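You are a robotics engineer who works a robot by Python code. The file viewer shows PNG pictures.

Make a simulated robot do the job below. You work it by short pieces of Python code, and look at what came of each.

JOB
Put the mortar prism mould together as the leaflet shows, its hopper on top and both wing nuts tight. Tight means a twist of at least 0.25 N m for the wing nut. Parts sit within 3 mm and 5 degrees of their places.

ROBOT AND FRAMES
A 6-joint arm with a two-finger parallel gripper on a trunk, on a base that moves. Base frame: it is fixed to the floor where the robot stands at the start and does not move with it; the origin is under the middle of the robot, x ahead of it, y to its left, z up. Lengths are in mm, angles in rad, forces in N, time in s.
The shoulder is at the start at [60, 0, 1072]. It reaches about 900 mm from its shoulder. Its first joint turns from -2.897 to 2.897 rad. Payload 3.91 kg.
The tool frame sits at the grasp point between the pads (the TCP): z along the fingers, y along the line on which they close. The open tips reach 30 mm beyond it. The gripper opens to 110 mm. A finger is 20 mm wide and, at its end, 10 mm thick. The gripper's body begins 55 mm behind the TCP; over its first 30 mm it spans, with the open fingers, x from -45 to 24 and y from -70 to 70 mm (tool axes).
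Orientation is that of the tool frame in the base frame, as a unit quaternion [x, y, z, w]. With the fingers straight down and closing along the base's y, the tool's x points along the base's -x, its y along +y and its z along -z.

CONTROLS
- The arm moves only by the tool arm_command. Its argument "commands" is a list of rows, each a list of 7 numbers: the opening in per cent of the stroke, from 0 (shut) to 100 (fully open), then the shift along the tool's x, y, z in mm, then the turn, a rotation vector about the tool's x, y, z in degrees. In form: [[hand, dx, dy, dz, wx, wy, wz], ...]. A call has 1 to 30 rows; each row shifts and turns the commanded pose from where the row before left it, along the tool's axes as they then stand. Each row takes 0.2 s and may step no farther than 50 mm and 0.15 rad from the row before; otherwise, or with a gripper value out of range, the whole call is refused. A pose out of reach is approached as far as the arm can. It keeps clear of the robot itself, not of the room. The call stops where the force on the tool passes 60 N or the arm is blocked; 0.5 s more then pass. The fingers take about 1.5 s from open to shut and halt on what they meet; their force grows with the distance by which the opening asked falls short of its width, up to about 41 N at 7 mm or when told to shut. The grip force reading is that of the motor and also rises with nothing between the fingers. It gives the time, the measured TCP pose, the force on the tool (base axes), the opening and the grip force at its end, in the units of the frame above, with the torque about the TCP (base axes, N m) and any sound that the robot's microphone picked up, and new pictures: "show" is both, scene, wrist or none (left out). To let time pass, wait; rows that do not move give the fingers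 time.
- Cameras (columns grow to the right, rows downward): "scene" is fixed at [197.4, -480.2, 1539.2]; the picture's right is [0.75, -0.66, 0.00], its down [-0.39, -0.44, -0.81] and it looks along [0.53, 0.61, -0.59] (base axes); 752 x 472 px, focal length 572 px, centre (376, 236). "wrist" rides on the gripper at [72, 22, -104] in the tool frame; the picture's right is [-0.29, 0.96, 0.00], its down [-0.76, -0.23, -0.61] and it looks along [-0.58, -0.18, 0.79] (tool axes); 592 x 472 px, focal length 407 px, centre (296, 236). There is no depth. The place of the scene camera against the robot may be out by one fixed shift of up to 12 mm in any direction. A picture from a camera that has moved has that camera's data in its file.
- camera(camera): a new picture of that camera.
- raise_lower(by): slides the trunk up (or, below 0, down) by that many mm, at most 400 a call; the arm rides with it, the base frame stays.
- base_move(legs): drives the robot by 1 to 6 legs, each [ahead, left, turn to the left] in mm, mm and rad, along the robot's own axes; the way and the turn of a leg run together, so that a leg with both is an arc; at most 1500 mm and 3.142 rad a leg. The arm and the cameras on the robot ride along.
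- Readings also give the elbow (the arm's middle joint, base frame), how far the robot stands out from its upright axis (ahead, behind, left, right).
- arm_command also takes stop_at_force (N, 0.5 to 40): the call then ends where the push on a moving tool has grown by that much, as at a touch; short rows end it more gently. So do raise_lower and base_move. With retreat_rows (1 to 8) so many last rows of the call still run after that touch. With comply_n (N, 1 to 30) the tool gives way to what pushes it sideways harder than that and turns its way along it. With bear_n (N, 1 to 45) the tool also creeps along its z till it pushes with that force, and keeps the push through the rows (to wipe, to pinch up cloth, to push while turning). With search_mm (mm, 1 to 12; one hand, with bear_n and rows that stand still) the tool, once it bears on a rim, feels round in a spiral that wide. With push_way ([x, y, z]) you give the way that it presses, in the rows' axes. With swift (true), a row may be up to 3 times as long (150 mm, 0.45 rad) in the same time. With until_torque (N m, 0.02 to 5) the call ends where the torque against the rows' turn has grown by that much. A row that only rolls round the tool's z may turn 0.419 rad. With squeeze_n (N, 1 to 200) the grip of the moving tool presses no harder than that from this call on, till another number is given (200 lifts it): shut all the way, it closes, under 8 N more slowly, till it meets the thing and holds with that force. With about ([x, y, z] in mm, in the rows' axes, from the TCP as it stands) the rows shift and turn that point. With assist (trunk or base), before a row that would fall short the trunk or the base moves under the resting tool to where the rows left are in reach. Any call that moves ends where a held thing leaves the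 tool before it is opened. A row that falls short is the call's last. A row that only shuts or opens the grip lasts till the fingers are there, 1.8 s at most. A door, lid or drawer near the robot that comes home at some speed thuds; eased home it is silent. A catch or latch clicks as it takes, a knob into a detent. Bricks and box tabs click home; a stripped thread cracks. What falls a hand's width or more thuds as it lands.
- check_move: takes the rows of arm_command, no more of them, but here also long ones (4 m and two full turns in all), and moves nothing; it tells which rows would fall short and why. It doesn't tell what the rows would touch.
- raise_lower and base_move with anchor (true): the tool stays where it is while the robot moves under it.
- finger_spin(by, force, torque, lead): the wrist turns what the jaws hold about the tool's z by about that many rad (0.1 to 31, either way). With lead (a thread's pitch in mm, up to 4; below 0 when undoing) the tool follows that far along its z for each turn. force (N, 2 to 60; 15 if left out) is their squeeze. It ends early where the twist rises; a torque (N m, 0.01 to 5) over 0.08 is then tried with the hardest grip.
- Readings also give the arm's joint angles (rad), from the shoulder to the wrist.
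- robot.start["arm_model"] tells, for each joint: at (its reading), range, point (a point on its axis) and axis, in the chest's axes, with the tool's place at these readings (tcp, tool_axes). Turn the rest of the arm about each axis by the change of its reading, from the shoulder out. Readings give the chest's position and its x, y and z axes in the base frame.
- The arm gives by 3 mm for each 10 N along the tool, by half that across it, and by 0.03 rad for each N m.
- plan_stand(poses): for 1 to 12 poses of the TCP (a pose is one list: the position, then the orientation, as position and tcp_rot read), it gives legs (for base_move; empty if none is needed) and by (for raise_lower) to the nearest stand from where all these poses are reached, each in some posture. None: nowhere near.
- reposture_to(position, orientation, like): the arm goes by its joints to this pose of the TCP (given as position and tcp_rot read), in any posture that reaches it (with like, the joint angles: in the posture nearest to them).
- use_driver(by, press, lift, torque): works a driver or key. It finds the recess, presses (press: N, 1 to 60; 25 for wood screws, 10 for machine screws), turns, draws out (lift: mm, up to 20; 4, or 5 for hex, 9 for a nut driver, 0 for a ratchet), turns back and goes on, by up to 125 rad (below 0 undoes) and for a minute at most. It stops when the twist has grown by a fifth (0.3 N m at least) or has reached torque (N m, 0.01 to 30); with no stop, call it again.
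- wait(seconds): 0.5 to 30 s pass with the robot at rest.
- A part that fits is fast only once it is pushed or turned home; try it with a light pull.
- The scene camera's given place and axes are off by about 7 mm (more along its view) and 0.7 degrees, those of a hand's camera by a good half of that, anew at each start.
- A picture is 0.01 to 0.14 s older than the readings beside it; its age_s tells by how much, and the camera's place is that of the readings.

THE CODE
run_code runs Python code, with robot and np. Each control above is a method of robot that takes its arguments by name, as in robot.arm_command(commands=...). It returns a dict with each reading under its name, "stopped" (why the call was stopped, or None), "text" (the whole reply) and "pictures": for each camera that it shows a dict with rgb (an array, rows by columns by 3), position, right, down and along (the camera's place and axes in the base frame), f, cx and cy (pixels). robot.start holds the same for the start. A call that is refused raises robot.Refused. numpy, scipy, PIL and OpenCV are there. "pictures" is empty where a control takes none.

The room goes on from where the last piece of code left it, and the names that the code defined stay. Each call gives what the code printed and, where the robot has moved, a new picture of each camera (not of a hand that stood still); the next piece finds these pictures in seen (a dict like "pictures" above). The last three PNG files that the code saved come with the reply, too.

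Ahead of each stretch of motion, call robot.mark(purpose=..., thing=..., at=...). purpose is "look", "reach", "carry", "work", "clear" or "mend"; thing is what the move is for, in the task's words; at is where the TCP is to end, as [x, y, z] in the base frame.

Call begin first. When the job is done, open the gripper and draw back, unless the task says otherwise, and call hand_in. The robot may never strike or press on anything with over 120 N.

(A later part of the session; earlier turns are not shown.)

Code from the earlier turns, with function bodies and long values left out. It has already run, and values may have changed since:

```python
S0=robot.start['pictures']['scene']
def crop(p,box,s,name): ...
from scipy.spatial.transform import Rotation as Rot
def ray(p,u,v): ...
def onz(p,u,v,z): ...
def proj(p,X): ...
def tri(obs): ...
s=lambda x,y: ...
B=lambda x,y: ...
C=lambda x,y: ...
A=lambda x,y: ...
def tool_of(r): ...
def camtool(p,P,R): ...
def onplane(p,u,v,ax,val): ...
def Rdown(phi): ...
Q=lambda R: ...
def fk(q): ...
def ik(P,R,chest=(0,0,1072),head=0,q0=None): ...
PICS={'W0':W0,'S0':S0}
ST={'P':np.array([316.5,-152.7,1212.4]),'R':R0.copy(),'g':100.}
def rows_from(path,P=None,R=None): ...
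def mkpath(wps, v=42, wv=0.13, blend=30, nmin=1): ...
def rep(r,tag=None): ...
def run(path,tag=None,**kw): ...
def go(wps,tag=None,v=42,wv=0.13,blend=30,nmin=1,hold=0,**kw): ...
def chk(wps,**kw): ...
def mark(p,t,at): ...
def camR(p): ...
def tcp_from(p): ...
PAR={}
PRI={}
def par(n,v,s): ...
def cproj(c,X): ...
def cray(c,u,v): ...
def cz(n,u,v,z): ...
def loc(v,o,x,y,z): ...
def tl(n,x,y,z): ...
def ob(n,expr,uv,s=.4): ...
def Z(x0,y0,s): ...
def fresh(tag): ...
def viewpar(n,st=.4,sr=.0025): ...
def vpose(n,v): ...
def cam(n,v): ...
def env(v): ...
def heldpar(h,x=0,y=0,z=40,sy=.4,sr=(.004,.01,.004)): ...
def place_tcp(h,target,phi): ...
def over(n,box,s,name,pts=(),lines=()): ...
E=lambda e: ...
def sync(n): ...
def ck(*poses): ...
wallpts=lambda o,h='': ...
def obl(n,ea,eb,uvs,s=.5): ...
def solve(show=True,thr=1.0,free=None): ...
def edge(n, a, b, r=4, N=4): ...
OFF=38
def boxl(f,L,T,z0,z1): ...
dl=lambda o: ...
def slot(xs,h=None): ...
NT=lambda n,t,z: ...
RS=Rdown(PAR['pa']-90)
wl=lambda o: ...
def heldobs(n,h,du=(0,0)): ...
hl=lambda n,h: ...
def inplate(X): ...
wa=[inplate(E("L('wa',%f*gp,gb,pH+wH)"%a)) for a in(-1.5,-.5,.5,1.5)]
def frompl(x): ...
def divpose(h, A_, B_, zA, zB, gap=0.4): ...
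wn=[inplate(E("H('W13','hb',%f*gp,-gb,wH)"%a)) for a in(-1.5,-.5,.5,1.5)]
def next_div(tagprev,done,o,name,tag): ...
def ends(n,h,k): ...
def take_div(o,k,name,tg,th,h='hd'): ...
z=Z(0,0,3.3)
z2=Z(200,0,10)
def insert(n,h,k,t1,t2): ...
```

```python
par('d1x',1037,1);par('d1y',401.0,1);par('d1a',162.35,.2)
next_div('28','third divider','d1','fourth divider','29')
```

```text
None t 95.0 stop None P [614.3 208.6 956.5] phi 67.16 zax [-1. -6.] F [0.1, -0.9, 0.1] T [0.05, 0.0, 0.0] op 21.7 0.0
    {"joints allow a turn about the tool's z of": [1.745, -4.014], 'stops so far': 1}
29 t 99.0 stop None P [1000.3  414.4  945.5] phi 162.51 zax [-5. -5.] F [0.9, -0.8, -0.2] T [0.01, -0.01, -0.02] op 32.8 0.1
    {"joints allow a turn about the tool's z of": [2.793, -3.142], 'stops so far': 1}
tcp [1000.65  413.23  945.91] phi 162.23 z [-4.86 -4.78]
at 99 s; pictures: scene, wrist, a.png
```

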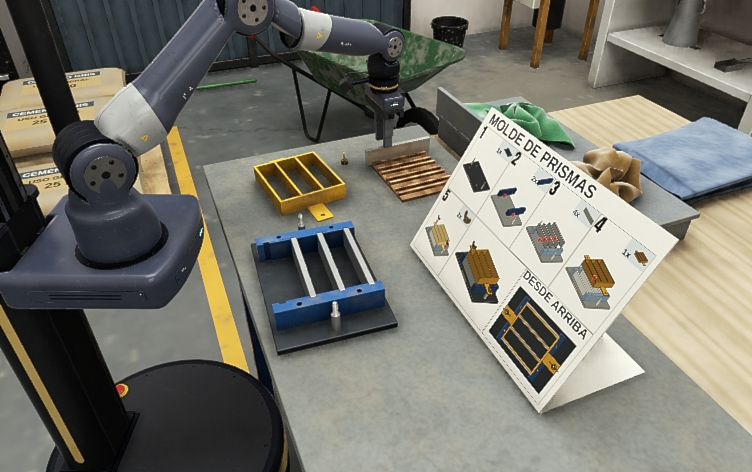

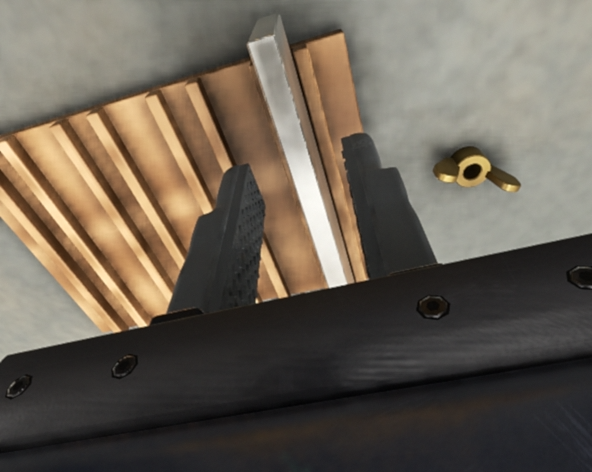

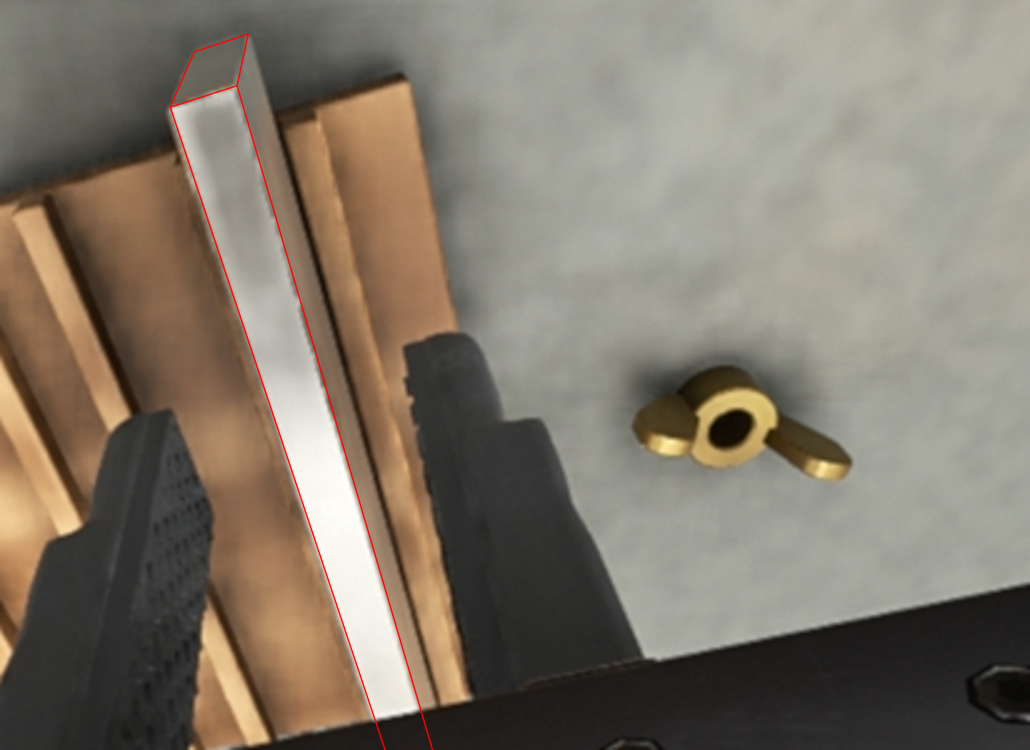

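```python
take_div('d1',3,'fourth divider','30','31','he')
```

```text
30 t 100.8 stop None P [1000.2  414.   908.8] phi 162.39 zax [-5. -3.] F [-0.6, 0.3, 0.0] T [0.01, -0.01, -0.03] op 10.0 41.2
    {"joints allow a turn about the tool's z of": [2.793, -3.142], 'stops so far': 1}
tcp [999.89 413.96 907.33] phi 162.28 z [-2.89 -0.16]
31 t 105.7 stop None P [568.3 229.3 955.7] phi 66.90 zax [ -8. -10.] F [-1.0, 0.4, -4.3] T [0.17, -0.08, 0.0] op 9.9 41.0
    {"joints allow a turn about the tool's z of": [1.92, -4.014], 'stops so far': 1}
tcp [567.26 230.1  957.27] phi 66.73 z [-6.17 -9.77]
at 106 s; pictures: scene, wrist, a.png, b.png
```

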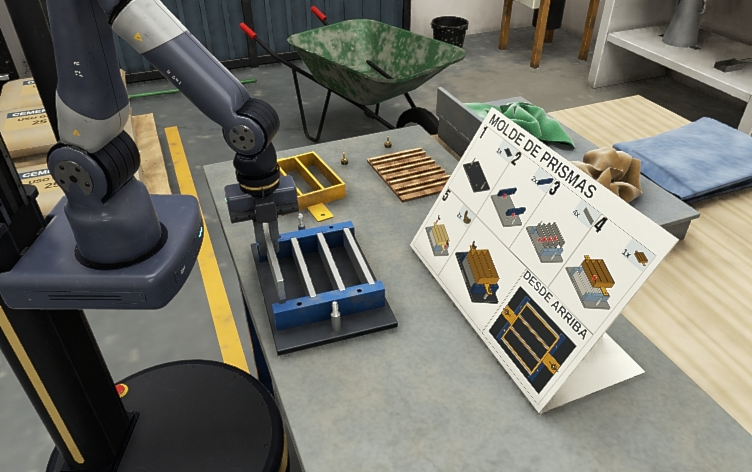

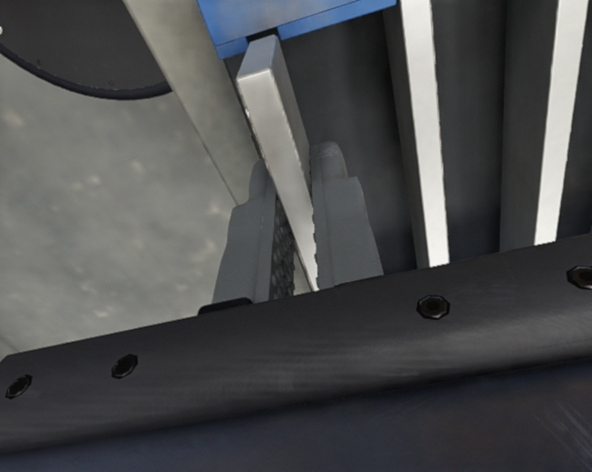

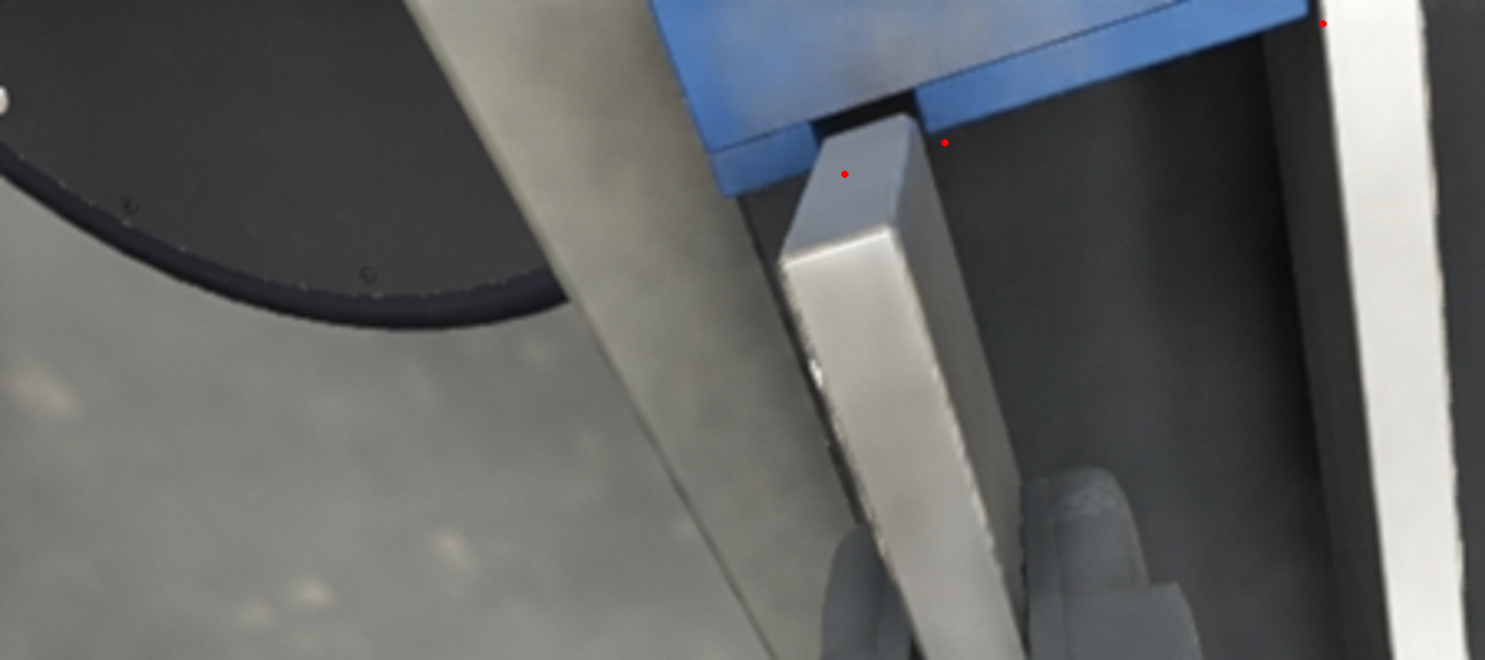

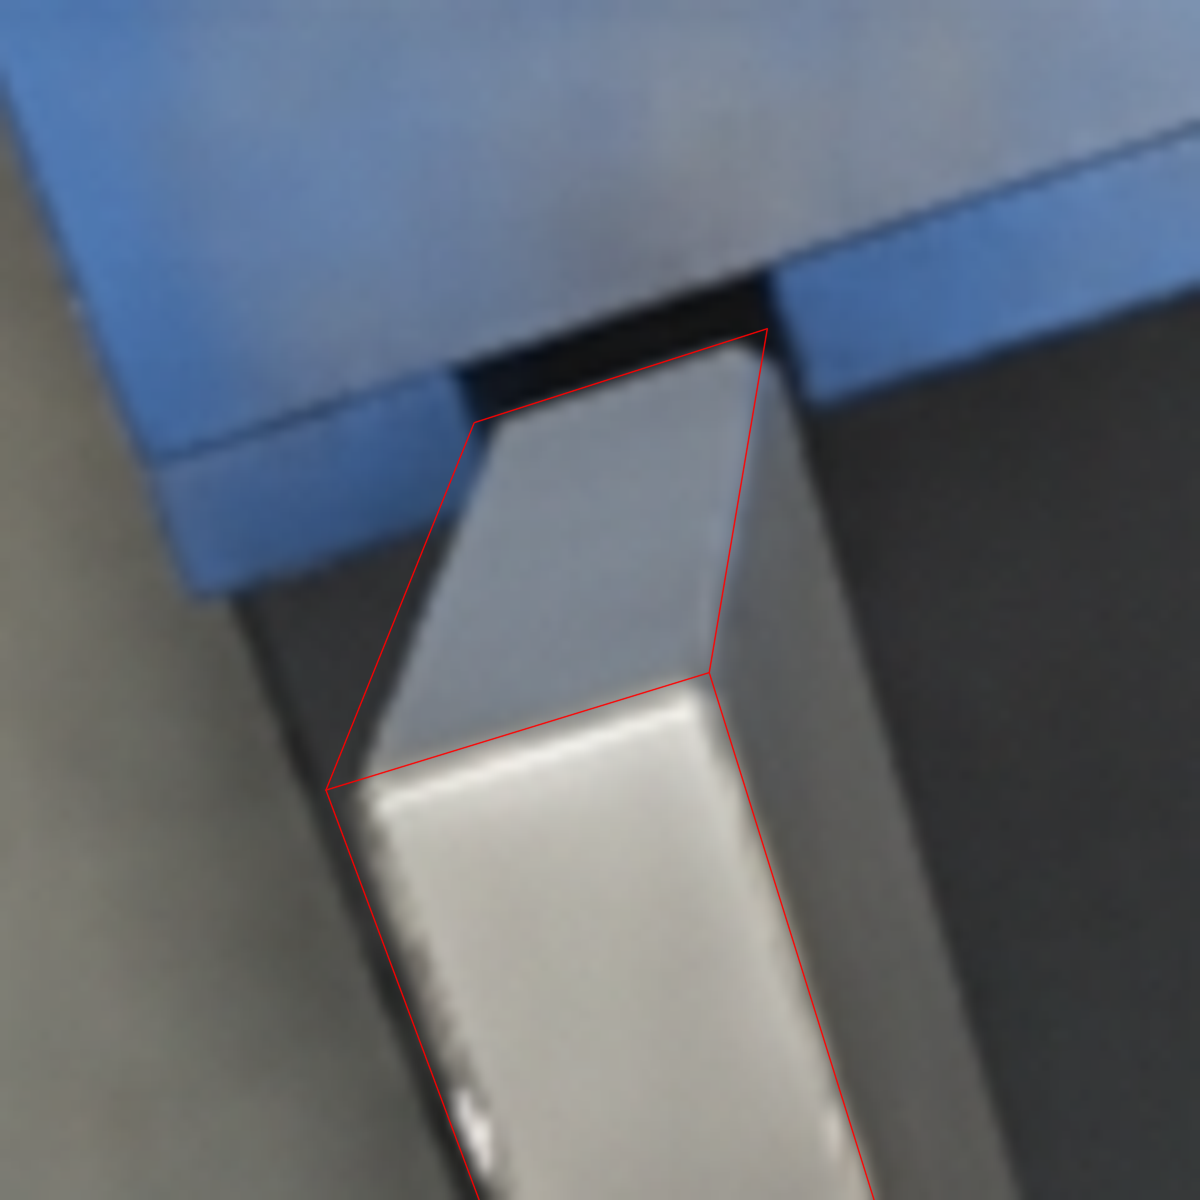

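```python
viewpar('W31',.8);z=Z(0,0,3.3);z2=Z(200,0,10)
for e,uv in [("1.5*gp+gw,gb",z2(447,364)),("1.5*gp-gw,gb",z2(770,263)),("1.5*gp-gw,wg",z2(812,411)),("wL,wg",z2(195,604)),("wL,gb",z2(143,468)),(".5*gp+gw,wg",z(1307,15))]: ob('W31',"L('wa',%s,pH+wH)"%e,uv)
obl('W31',"L('wa',70,wg,pH+wH)","L('wa',30,wg,pH+wH)",edge('W31',z(940,131),z(1295,19),2.5),.4)
heldobs('W31','hf',(2.0,4.7));PRI['hfz']=(41,.7);PRI['hfry']=(.004,.004)
solve(['hf','eW31'],free=['hf','eW31'])
ends('W31','hf',3)
for n,segs in [('W31',[((401,5),(429,260)),((430,5),(449,260)),((556,5),(535,238)),((588,5),(555,236))]),('W26',[((399,5),(429,260)),((429,5),(449,260)),((562,5),(539,238))]),('W21',[((397,5),(425,260)),((426,5),(444,260))])]:
    for a,b in segs: print(n,[inplate(cz(n,*uv,PAR['zt']+PAR['pH']+39.3))[:2] for uv in edge(n,a,b,3,3)])
```

```text
eW31tx 0.88±0.14; eW31rx -0.0007±0.0025; eW31ty -1.92±0.14; eW31ry -0.0001±0.0024; eW31tz -0.74±0.36; eW31rz 0.0016±0.0016; hfx -38.16±0.13; hfy -0.06±0.13; hfz 40.71±0.60; hfrx -0.0015±0.0024; hfry 0.0057±0.0028; hfrz 0.0000±0.0017
rms 0.6446356424185365
ends [ 73.65 -83.75  44.93] [73.57 84.31 46.  ] grooves [ 74.13 -84.47  39.22] [74.67 84.9  39.06] cmd [567.8  228.9  957.82] is [568.15 228.18 956.52] [ 5.27 -2.57  3.96]
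W31 [array([ 28.41, -66.2 ]), array([ 28.57, -34.31]), array([28.7 ,  7.67])]
W31 [array([ 19.1 , -63.52]), array([ 19.14, -31.6 ]), array([19.38, 10.39])]
W31 [array([-20.21, -53.25]), array([-20.12, -24.74]), array([-20.03,  11.76])]
W31 [array([-29.45, -50.73]), array([-29.39, -22.47]), array([-29.34,  13.63])]
W26 [array([-20.24, -65.71]), array([-20.12, -33.89]), array([-20.  ,   8.07])]
W26 [array([-29.46, -62.98]), array([-29.45, -31.13]), array([-29.33,  10.83])]
W26 [array([-70.48, -52.05]), array([-70.29, -23.65]), array([-70.22,  12.79])]
W21 [array([-70.66, -63.48]), array([-70.54, -30.91]), array([-70.41,  12.28])]
W21 [array([-80.05, -60.78]), array([-79.97, -28.17]), array([-79.77,  15.03])]
at 106 s; pictures: none, as the robot has not moved
```

```python
insert('W31','hf',3,'32','33')
crop(S0,(245,140,360,230),12,'b.png');crop(PICS['W10'],(440,60,592,270),6,'c.png')
```

```text
sync [568.15 228.18 956.52]
32 t 107.5 stop None P [567.7 229.5 940.2] phi 66.33 zax [-11. -19.] F [-0.5, -0.1, -5.8] T [0.17, -0.05, 0.01] op 9.9 40.9
    {"joints allow a turn about the tool's z of": [1.92, -4.014], 'stops so far': 1}
33 t 109.6 stop stopped in row 8: the force on the tool changed by as much as was asked; the commanded pose now lies on the row's line, as far along as the tool got P [567.6 229.  911.4] phi 66.49 zax [-10. -11.] F [-1.2, 0.1, -5.7] T [0.16, -0.09, 0.05] op 9.9 41.4
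    {"joints allow a turn about the tool's z of": [1.92, -4.014], 'stops so far': 1, 'stopped in row 8': "the force on the tool changed by as much as was asked; the commanded pose now lies on the row's line, as far along as the tool got"}
tcp [567.92 229.18 913.27] phi 66.45 z [ -9.62 -10.39]
at 110 s; pictures: scene, wrist, a.png, b.png, c.png
```

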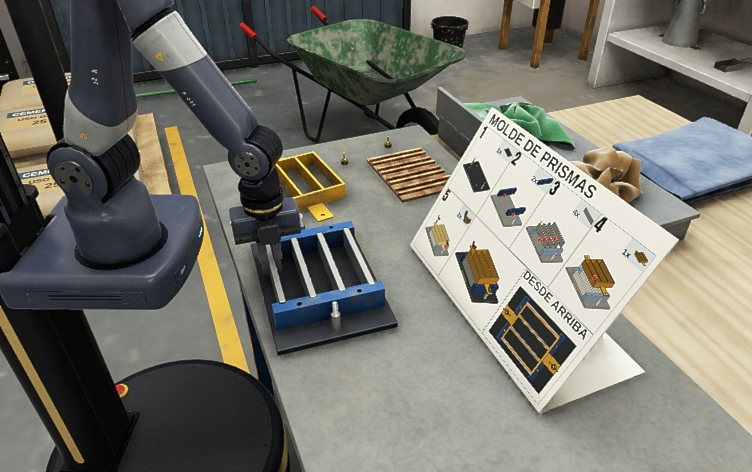

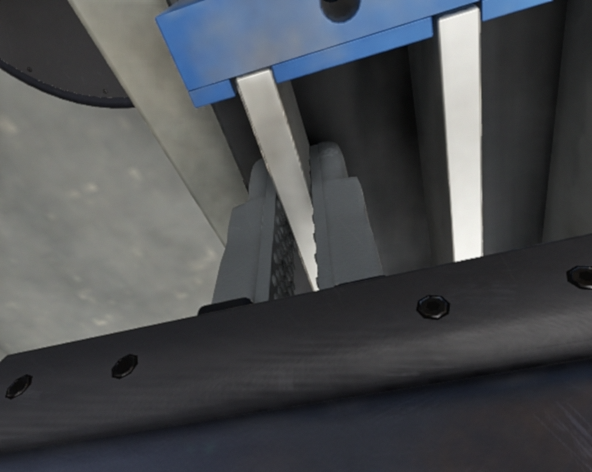

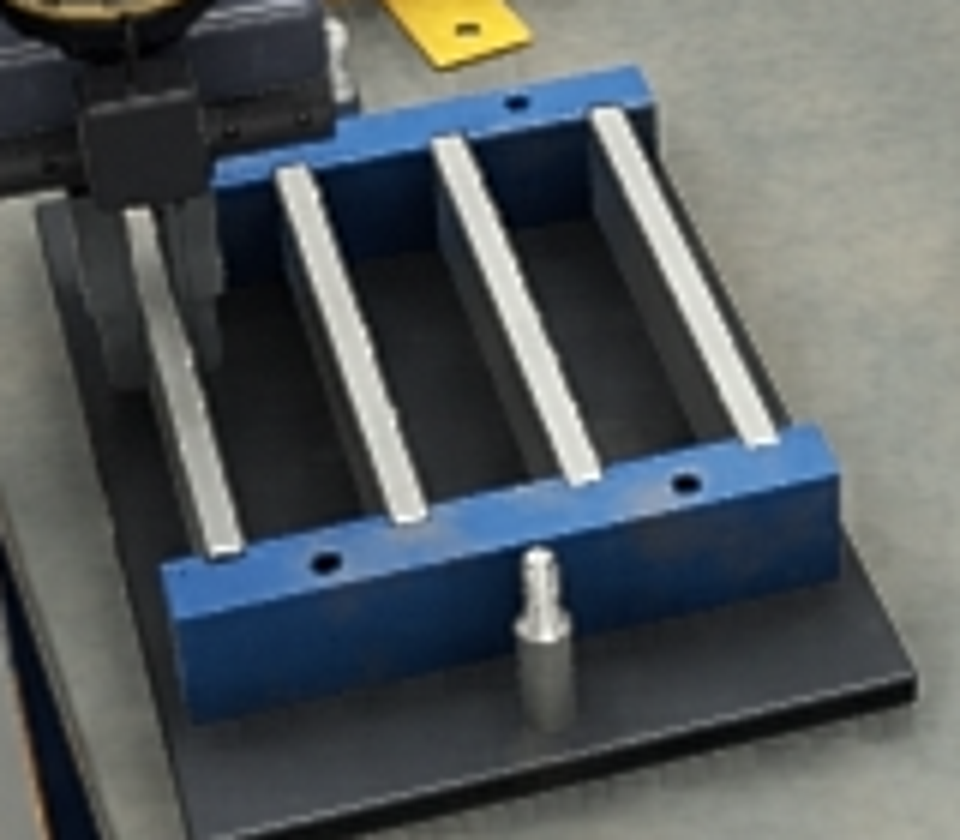

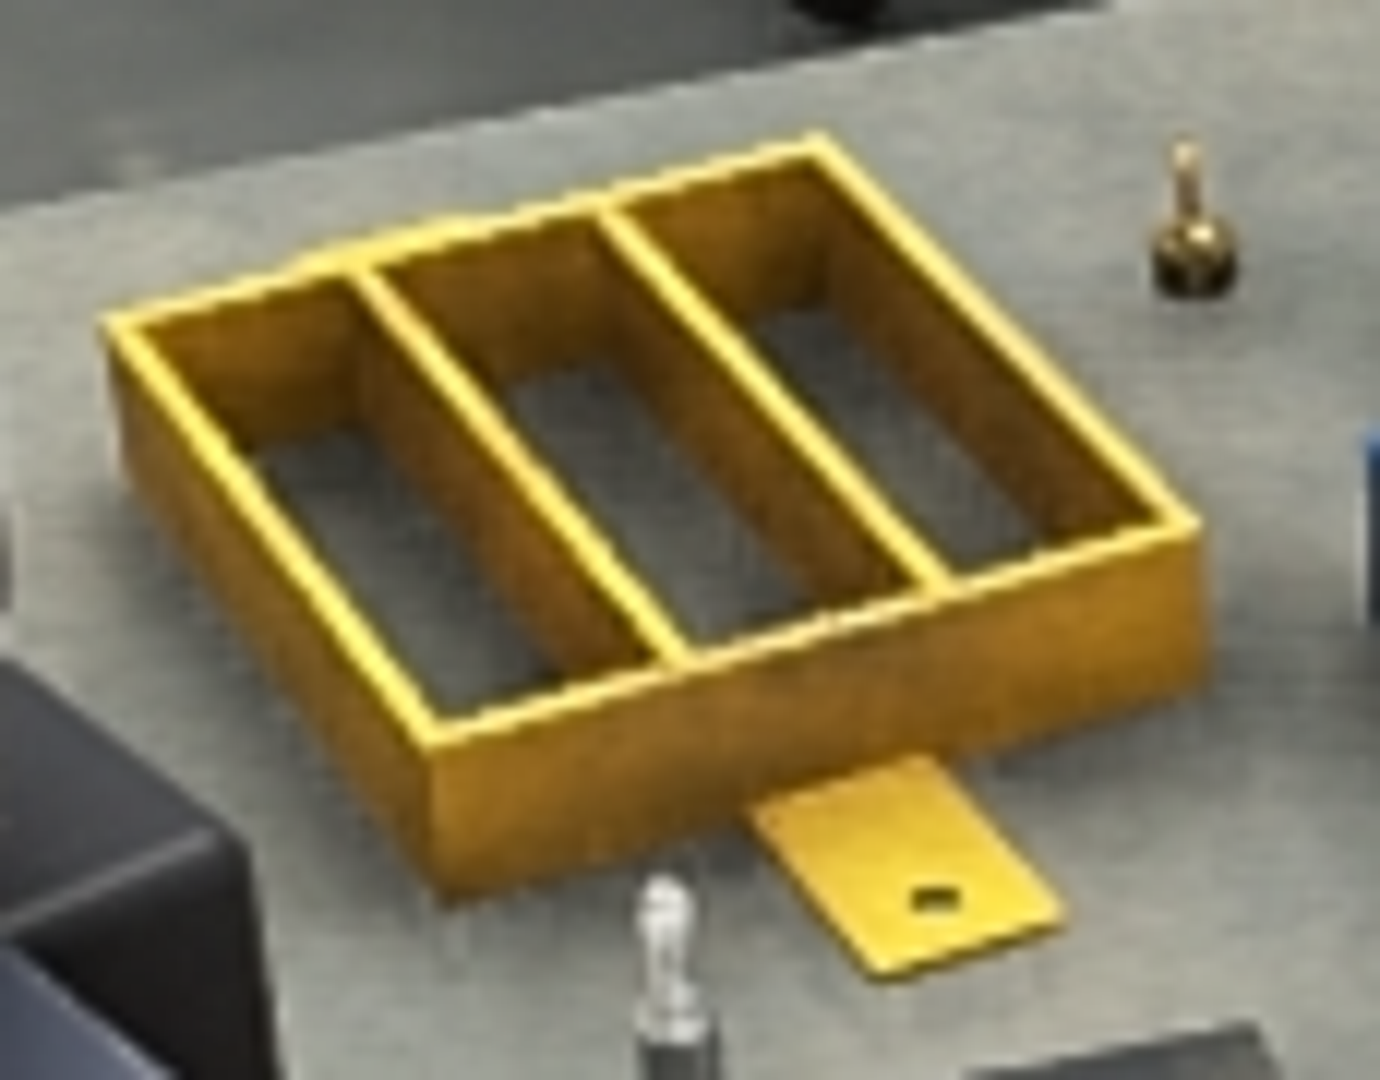

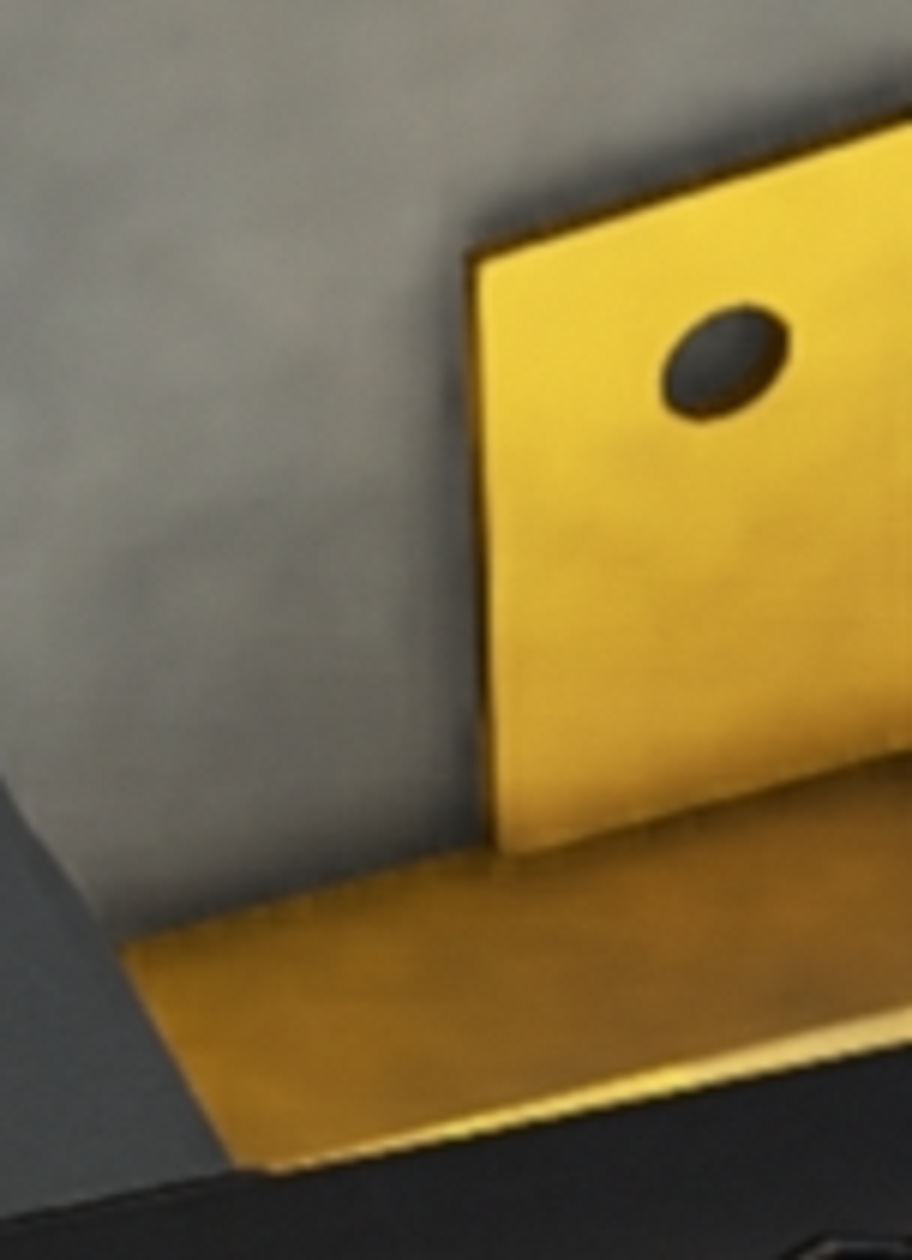

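```python
for n,v,s in [('ox',784,10),('oy',454,10),('oa',78,3),('oL',84,2),('oW',74,2),('oH',35,2),('ot',4,.6),('oR',24.5,1.5),('otW',18,2),('otE',141,3),('otT',3,1)]: par(n,v,s)
z=Z(245,140,12)
for e,uv in [("oL-2,oW-2,oH",z(118,326)),("oL-2,2-oW,oH",z(815,143)),("2-oL,2-oW,oH",z(1186,519)),("2-oL,oW-2,oH",z(432,735)),("-oL,oW,0",z(441,912)),("-oL,-oW,0",z(1210,688)),("2-oL,oR,oH",z(687,662)),("2-oL,-oR,oH",z(945,589)),("oL-2,-oR,oH",z(602,203)),("-su,0,otT",z(936,898))]: ob('S0',"L('o',%s)"%e,uv,.5)
z=Z(440,60,6)
for e,uv in [("-su,0,otT",z(726,362)),("-otE,-otW,otT",z(477,266)),("-oL,-otW,otT",z(497,860))]: ob('W10',"L('o',%s)"%e,uv,.5)
obl('W10',"L('o',-oL,-oW,0)","L('o',-oL,0,0)",edge('W10',z(140,937),z(470,847),2.5,3),.7)
z=Z(510,130,8)
for e,uv in [("-su,0,otT",z(457,442)),("-otE,otW,otT",z(155,303)),("-otE,-otW,otT",z(232,752))]: ob('W6',"L('o',%s)"%e,uv,.5)
solve(['o'],free=['ox','oy','oa','oL','oW','oH','ot','oR','eW10'])
def Rlean(phi,a): return Rdown(phi)@Rot.from_euler('y',-a,degrees=True).as_matrix()
print(Rlean(90,7))
```

```text
ox 784.26±0.36; oy 454.99±0.19; oa 77.47±0.15; oL 84.31±0.30; oW 74.40±0.46; oH 34.64±0.49; ot 4.00±0.60; oR 25.10±0.64; otW 18.16±0.16; otE 142.44±0.23; otT 2.81±0.22
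rms 0.6459844286746554
[[ 0.    1.   -0.  ]
 [ 0.99 -0.   -0.12]
 [-0.12  0.   -0.99]]
at 110 s; pictures: none, as the robot has not moved
```

```python
ST['P'],ST['R']=tcp_from(PICS['W33']);P=ST['P'].copy();R=ST['R'].copy()
mark('clear','fourth divider',P+[0,0,45])
run([(P,R,20),(P+[0,0,15],R,20),(P+[0,0,45],RS,20)])
G=loc(PAR,'o',2,0,0);RG=Rlean(PAR['oa'],7)
mark('reach','hopper',[G[0],G[1],899])
go([(P+[15,15,85],Rlean(68,1),68),([G[0]-10,G[1]-10,990],RG,68),([G[0],G[1],965],RG,68)],'34',blend=25);fresh('34')
def hopl(f):
    v=PAR;L,W,H,t,Rr=v['oL'],v['oW'],v['oH'],v['ot'],v['oR'];out=[]
    for y in(W,W-t,Rr+t/2,Rr-t/2):
        for s in(1,-1): out.append((f(60,s*y,H),f(-L,s*y,H)))
    for x in(-L,t-L): out.append((f(x,W,H),f(x,-W,H)))
    out.append((f(t-L,W,0),f(t-L,-W,0)))
    return out
over('W34',(0,0,592,350),2.5,'a.png',[],hopl(lambda x,y,z:loc(PAR,'o',x,y,z)))
crop(PICS['S34'],(245,210,405,350),7,'b.png')
```

```text
None t 110.9 stop None P [565.7 229.3 958.3] phi 66.90 zax [4. 5.] F [-0.2, 0.6, 0.5] T [0.0, -0.03, -0.01] op 21.8 0.0
    {"joints allow a turn about the tool's z of": [1.92, -4.014], 'stops so far': 1}
34 t 113.7 stop None P [782.5 456.9 966.3] phi 77.23 zax [ -26. -118.] F [0.3, 0.3, -0.2] T [0.02, 0.0, 0.02] op 74.6 0.1
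    {"joints allow a turn about the tool's z of": [1.047, -4.887], 'stops so far': 1}
tcp [783.89 457.29 966.36] phi 77.29 z [ -23.68 -115.73]
at 114 s; pictures: scene, wrist, a.png, b.png
```

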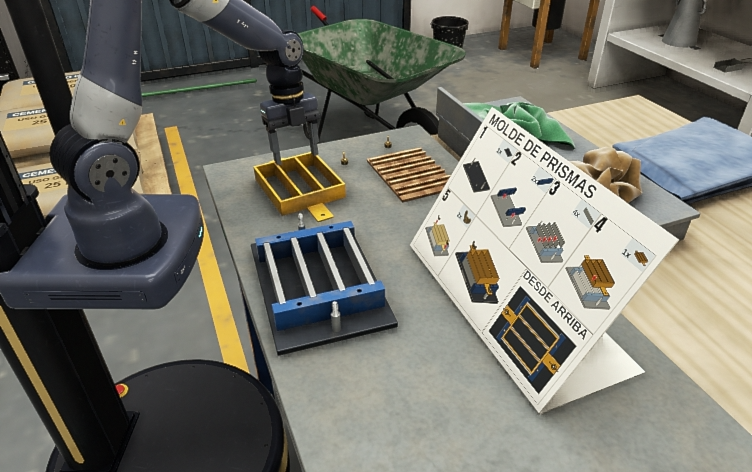

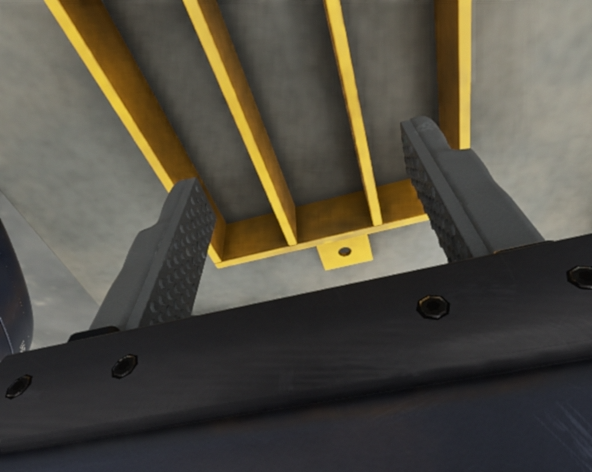

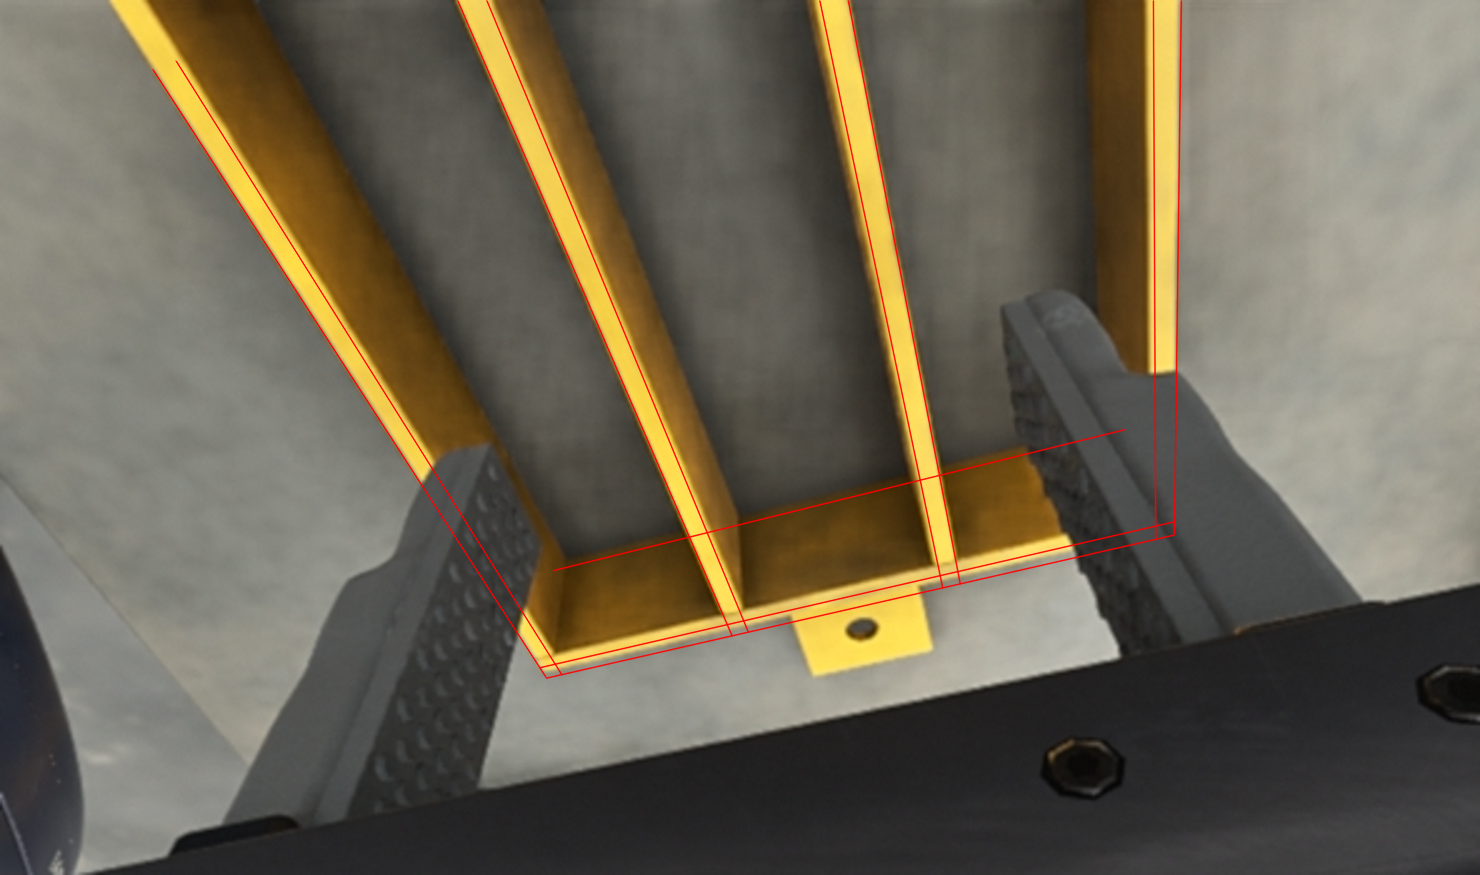

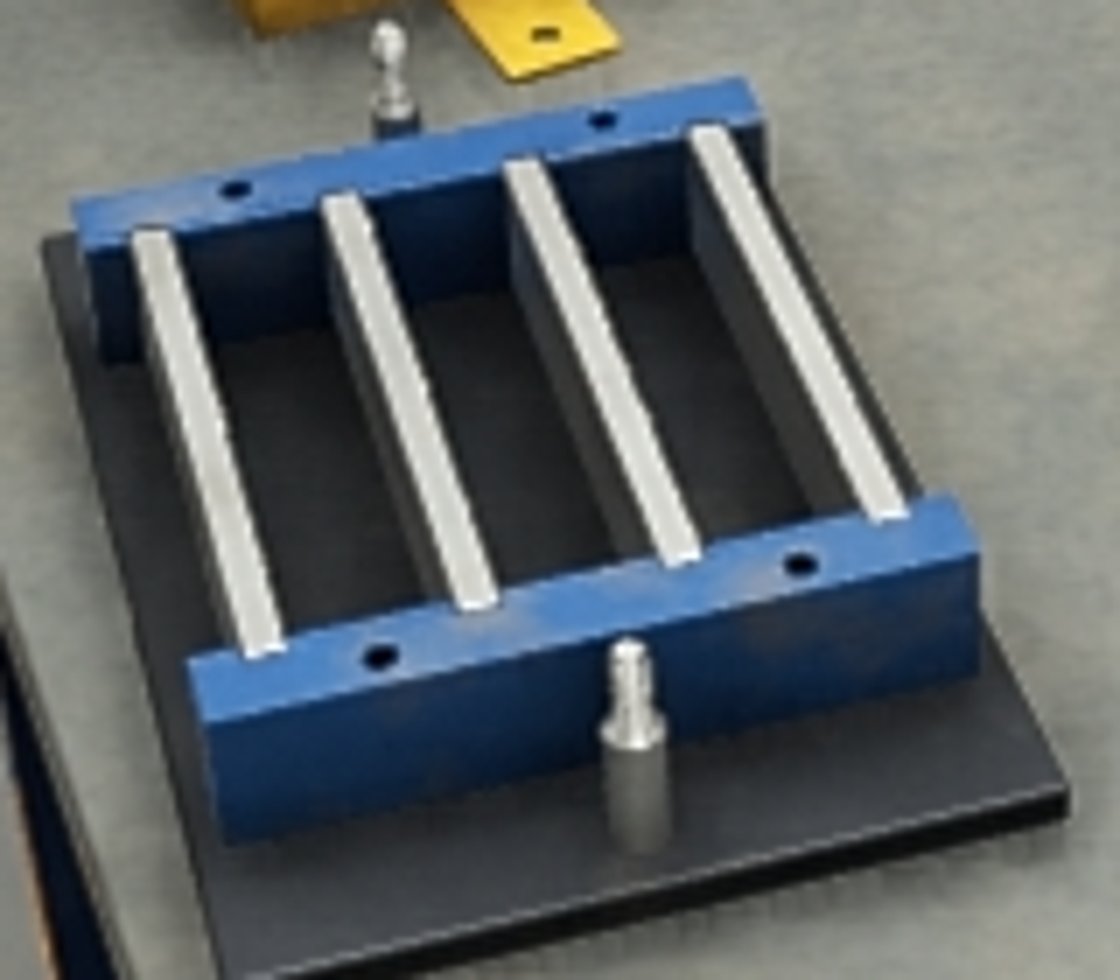

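```python
viewpar('W34',.8);z=Z(0,0,2.5)
for e,uv in [("-su,0,otT",z(862,629)),("-otE,otW,otT",z(813,676)),("-otE,-otW,otT",z(934,649)),("-oL,oW,oH",z(542,670))]: ob('W34',"L('o',%s)"%e,uv,.6)
for y,zz,a,b in [("oW","oH",(118,10),(420,475)),("oW-ot","oH",(152,10),(430,452)),("oR+ot/2","oH",(461,10),(715,600)),("oR-ot/2","oH",(498,10),(735,600)),("-oR-ot/2","oH",(854,10),(954,550)),("-oR+ot/2","oH",(819,10),(934,550)),("-oW","oH",(1180,10),(1174,360)),("ot-oW","oH",(1145,10),(1149,360)),("oR-ot/2","0",(545,10),(730,500)),("oW-ot","0",(262,10),(490,430))]:
    obl('W34',"L('o',50,%s,%s)"%(y,zz),"L('o',-80,%s,%s)"%(y,zz),edge('W34',z(*a),z(*b),2,3),.6)
for x,zz,a,b in [("-oL","oH",(570,664),(780,616)),("ot-oL","oH",(570,650),(710,618)),("ot-oL","oH",(760,606),(920,570)),("ot-oL","0",(750,512),(900,479))]:
    obl('W34',"L('o',%s,50,%s)"%(x,zz),"L('o',%s,-50,%s)"%(x,zz),edge('W34',z(*a),z(*b),2,2),.6)
solve(['o','eW34'],free=['ox','oy','oa','oL','oW','oH','ot','oR','eW10','eW34'])
G=loc(PAR,'o',2,0,0);RG=Rlean(PAR['oa'],7);print(G,vpose('W34',PAR)[0])
p=mkpath([([G[0],G[1],899],RG,61)],v=25);p+=[(p[-1][0],p[-1][1],0)]
r=run(p,'35');fresh('35')
```

```text
ox 784.30±0.27; oy 455.06±0.18; oa 77.47±0.11; oL 84.25±0.26; oW 74.73±0.24; oH 33.94±0.26; ot 4.79±0.10; oR 25.00±0.10; otW 18.13±0.14; otE 142.49±0.22; otT 2.75±0.20; eW34tx -0.09±0.34; eW34rx -0.0008±0.0020; eW34ty -0.89±0.57; eW34ry -0.0003±0.0019; eW34tz 0.70±0.58; eW34rz -0.0004±0.0018
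rms 0.6314650118158375
[784.73 457.01 859.73] [783.8  456.4  967.06]
35 t 116.3 stop None P [783.4 458.8 901.5] phi 77.55 zax [ -26. -118.] F [-0.7, 2.0, 4.9] T [-0.18, 0.37, -0.02] op 54.7 41.1
    {"joints allow a turn about the tool's z of": [1.047, -4.887], 'stops so far': 1}
tcp [783.2  457.31 900.25] phi 77.49 z [ -22.87 -117.28]
at 116 s; pictures: scene, wrist
```

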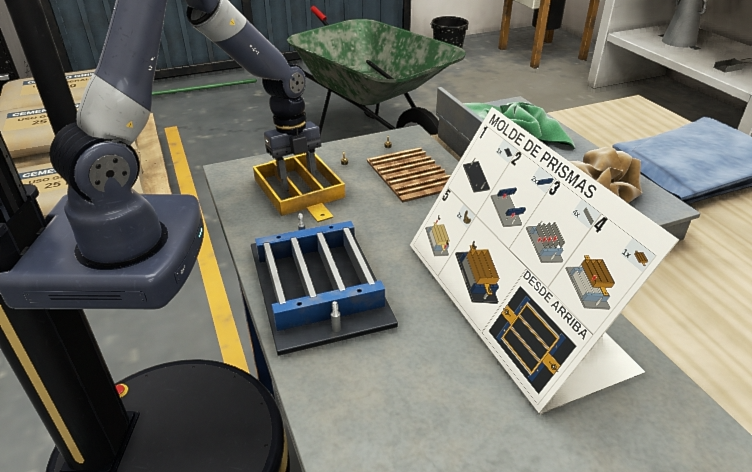

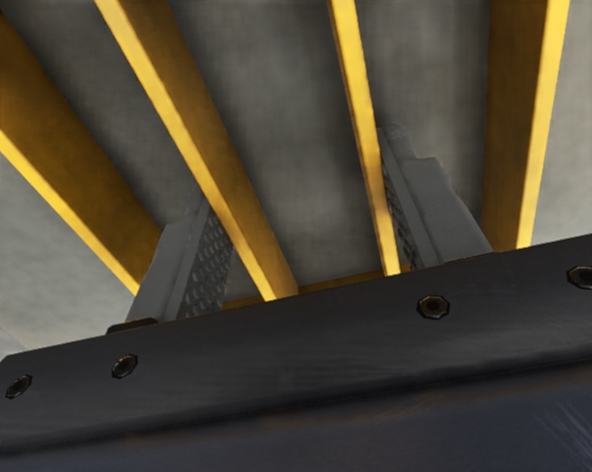

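```python
Th=loc(PAR,'p',0,-2,0);RH=Rlean(PAR['pa']-90,6.9)
mark('carry','hopper',[Th[0],Th[1],950.5])
P=ST['P'].copy()
go([(P+[0,0,25],RG,0),(P+[0,0,105],RG,0),([Th[0],Th[1],1004],RH,0),([Th[0],Th[1],977],RH,0)],'36',v=34,blend=22,hold=1);fresh('36')
crop(PICS['W36'],(0,0,592,350),2.5,'a.png');crop(PICS['W36'],(200,220,430,320),6,'b.png');crop(PICS['S36'],(245,180,405,350),7,'c.png')
```

```text
36 t 120.3 stop None P [620.6 164.6 978.8] phi 66.78 zax [ -49. -111.] F [-0.4, 0.0, -5.0] T [-0.03, -0.01, 0.02] op 54.7 40.7
    {"joints allow a turn about the tool's z of": [1.745, -4.189], 'stops so far': 1}
tcp [621.64 165.38 977.07] phi 66.65 z [ -45.  -109.3]
at 120 s; pictures: scene, wrist, a.png, b.png, c.png
```

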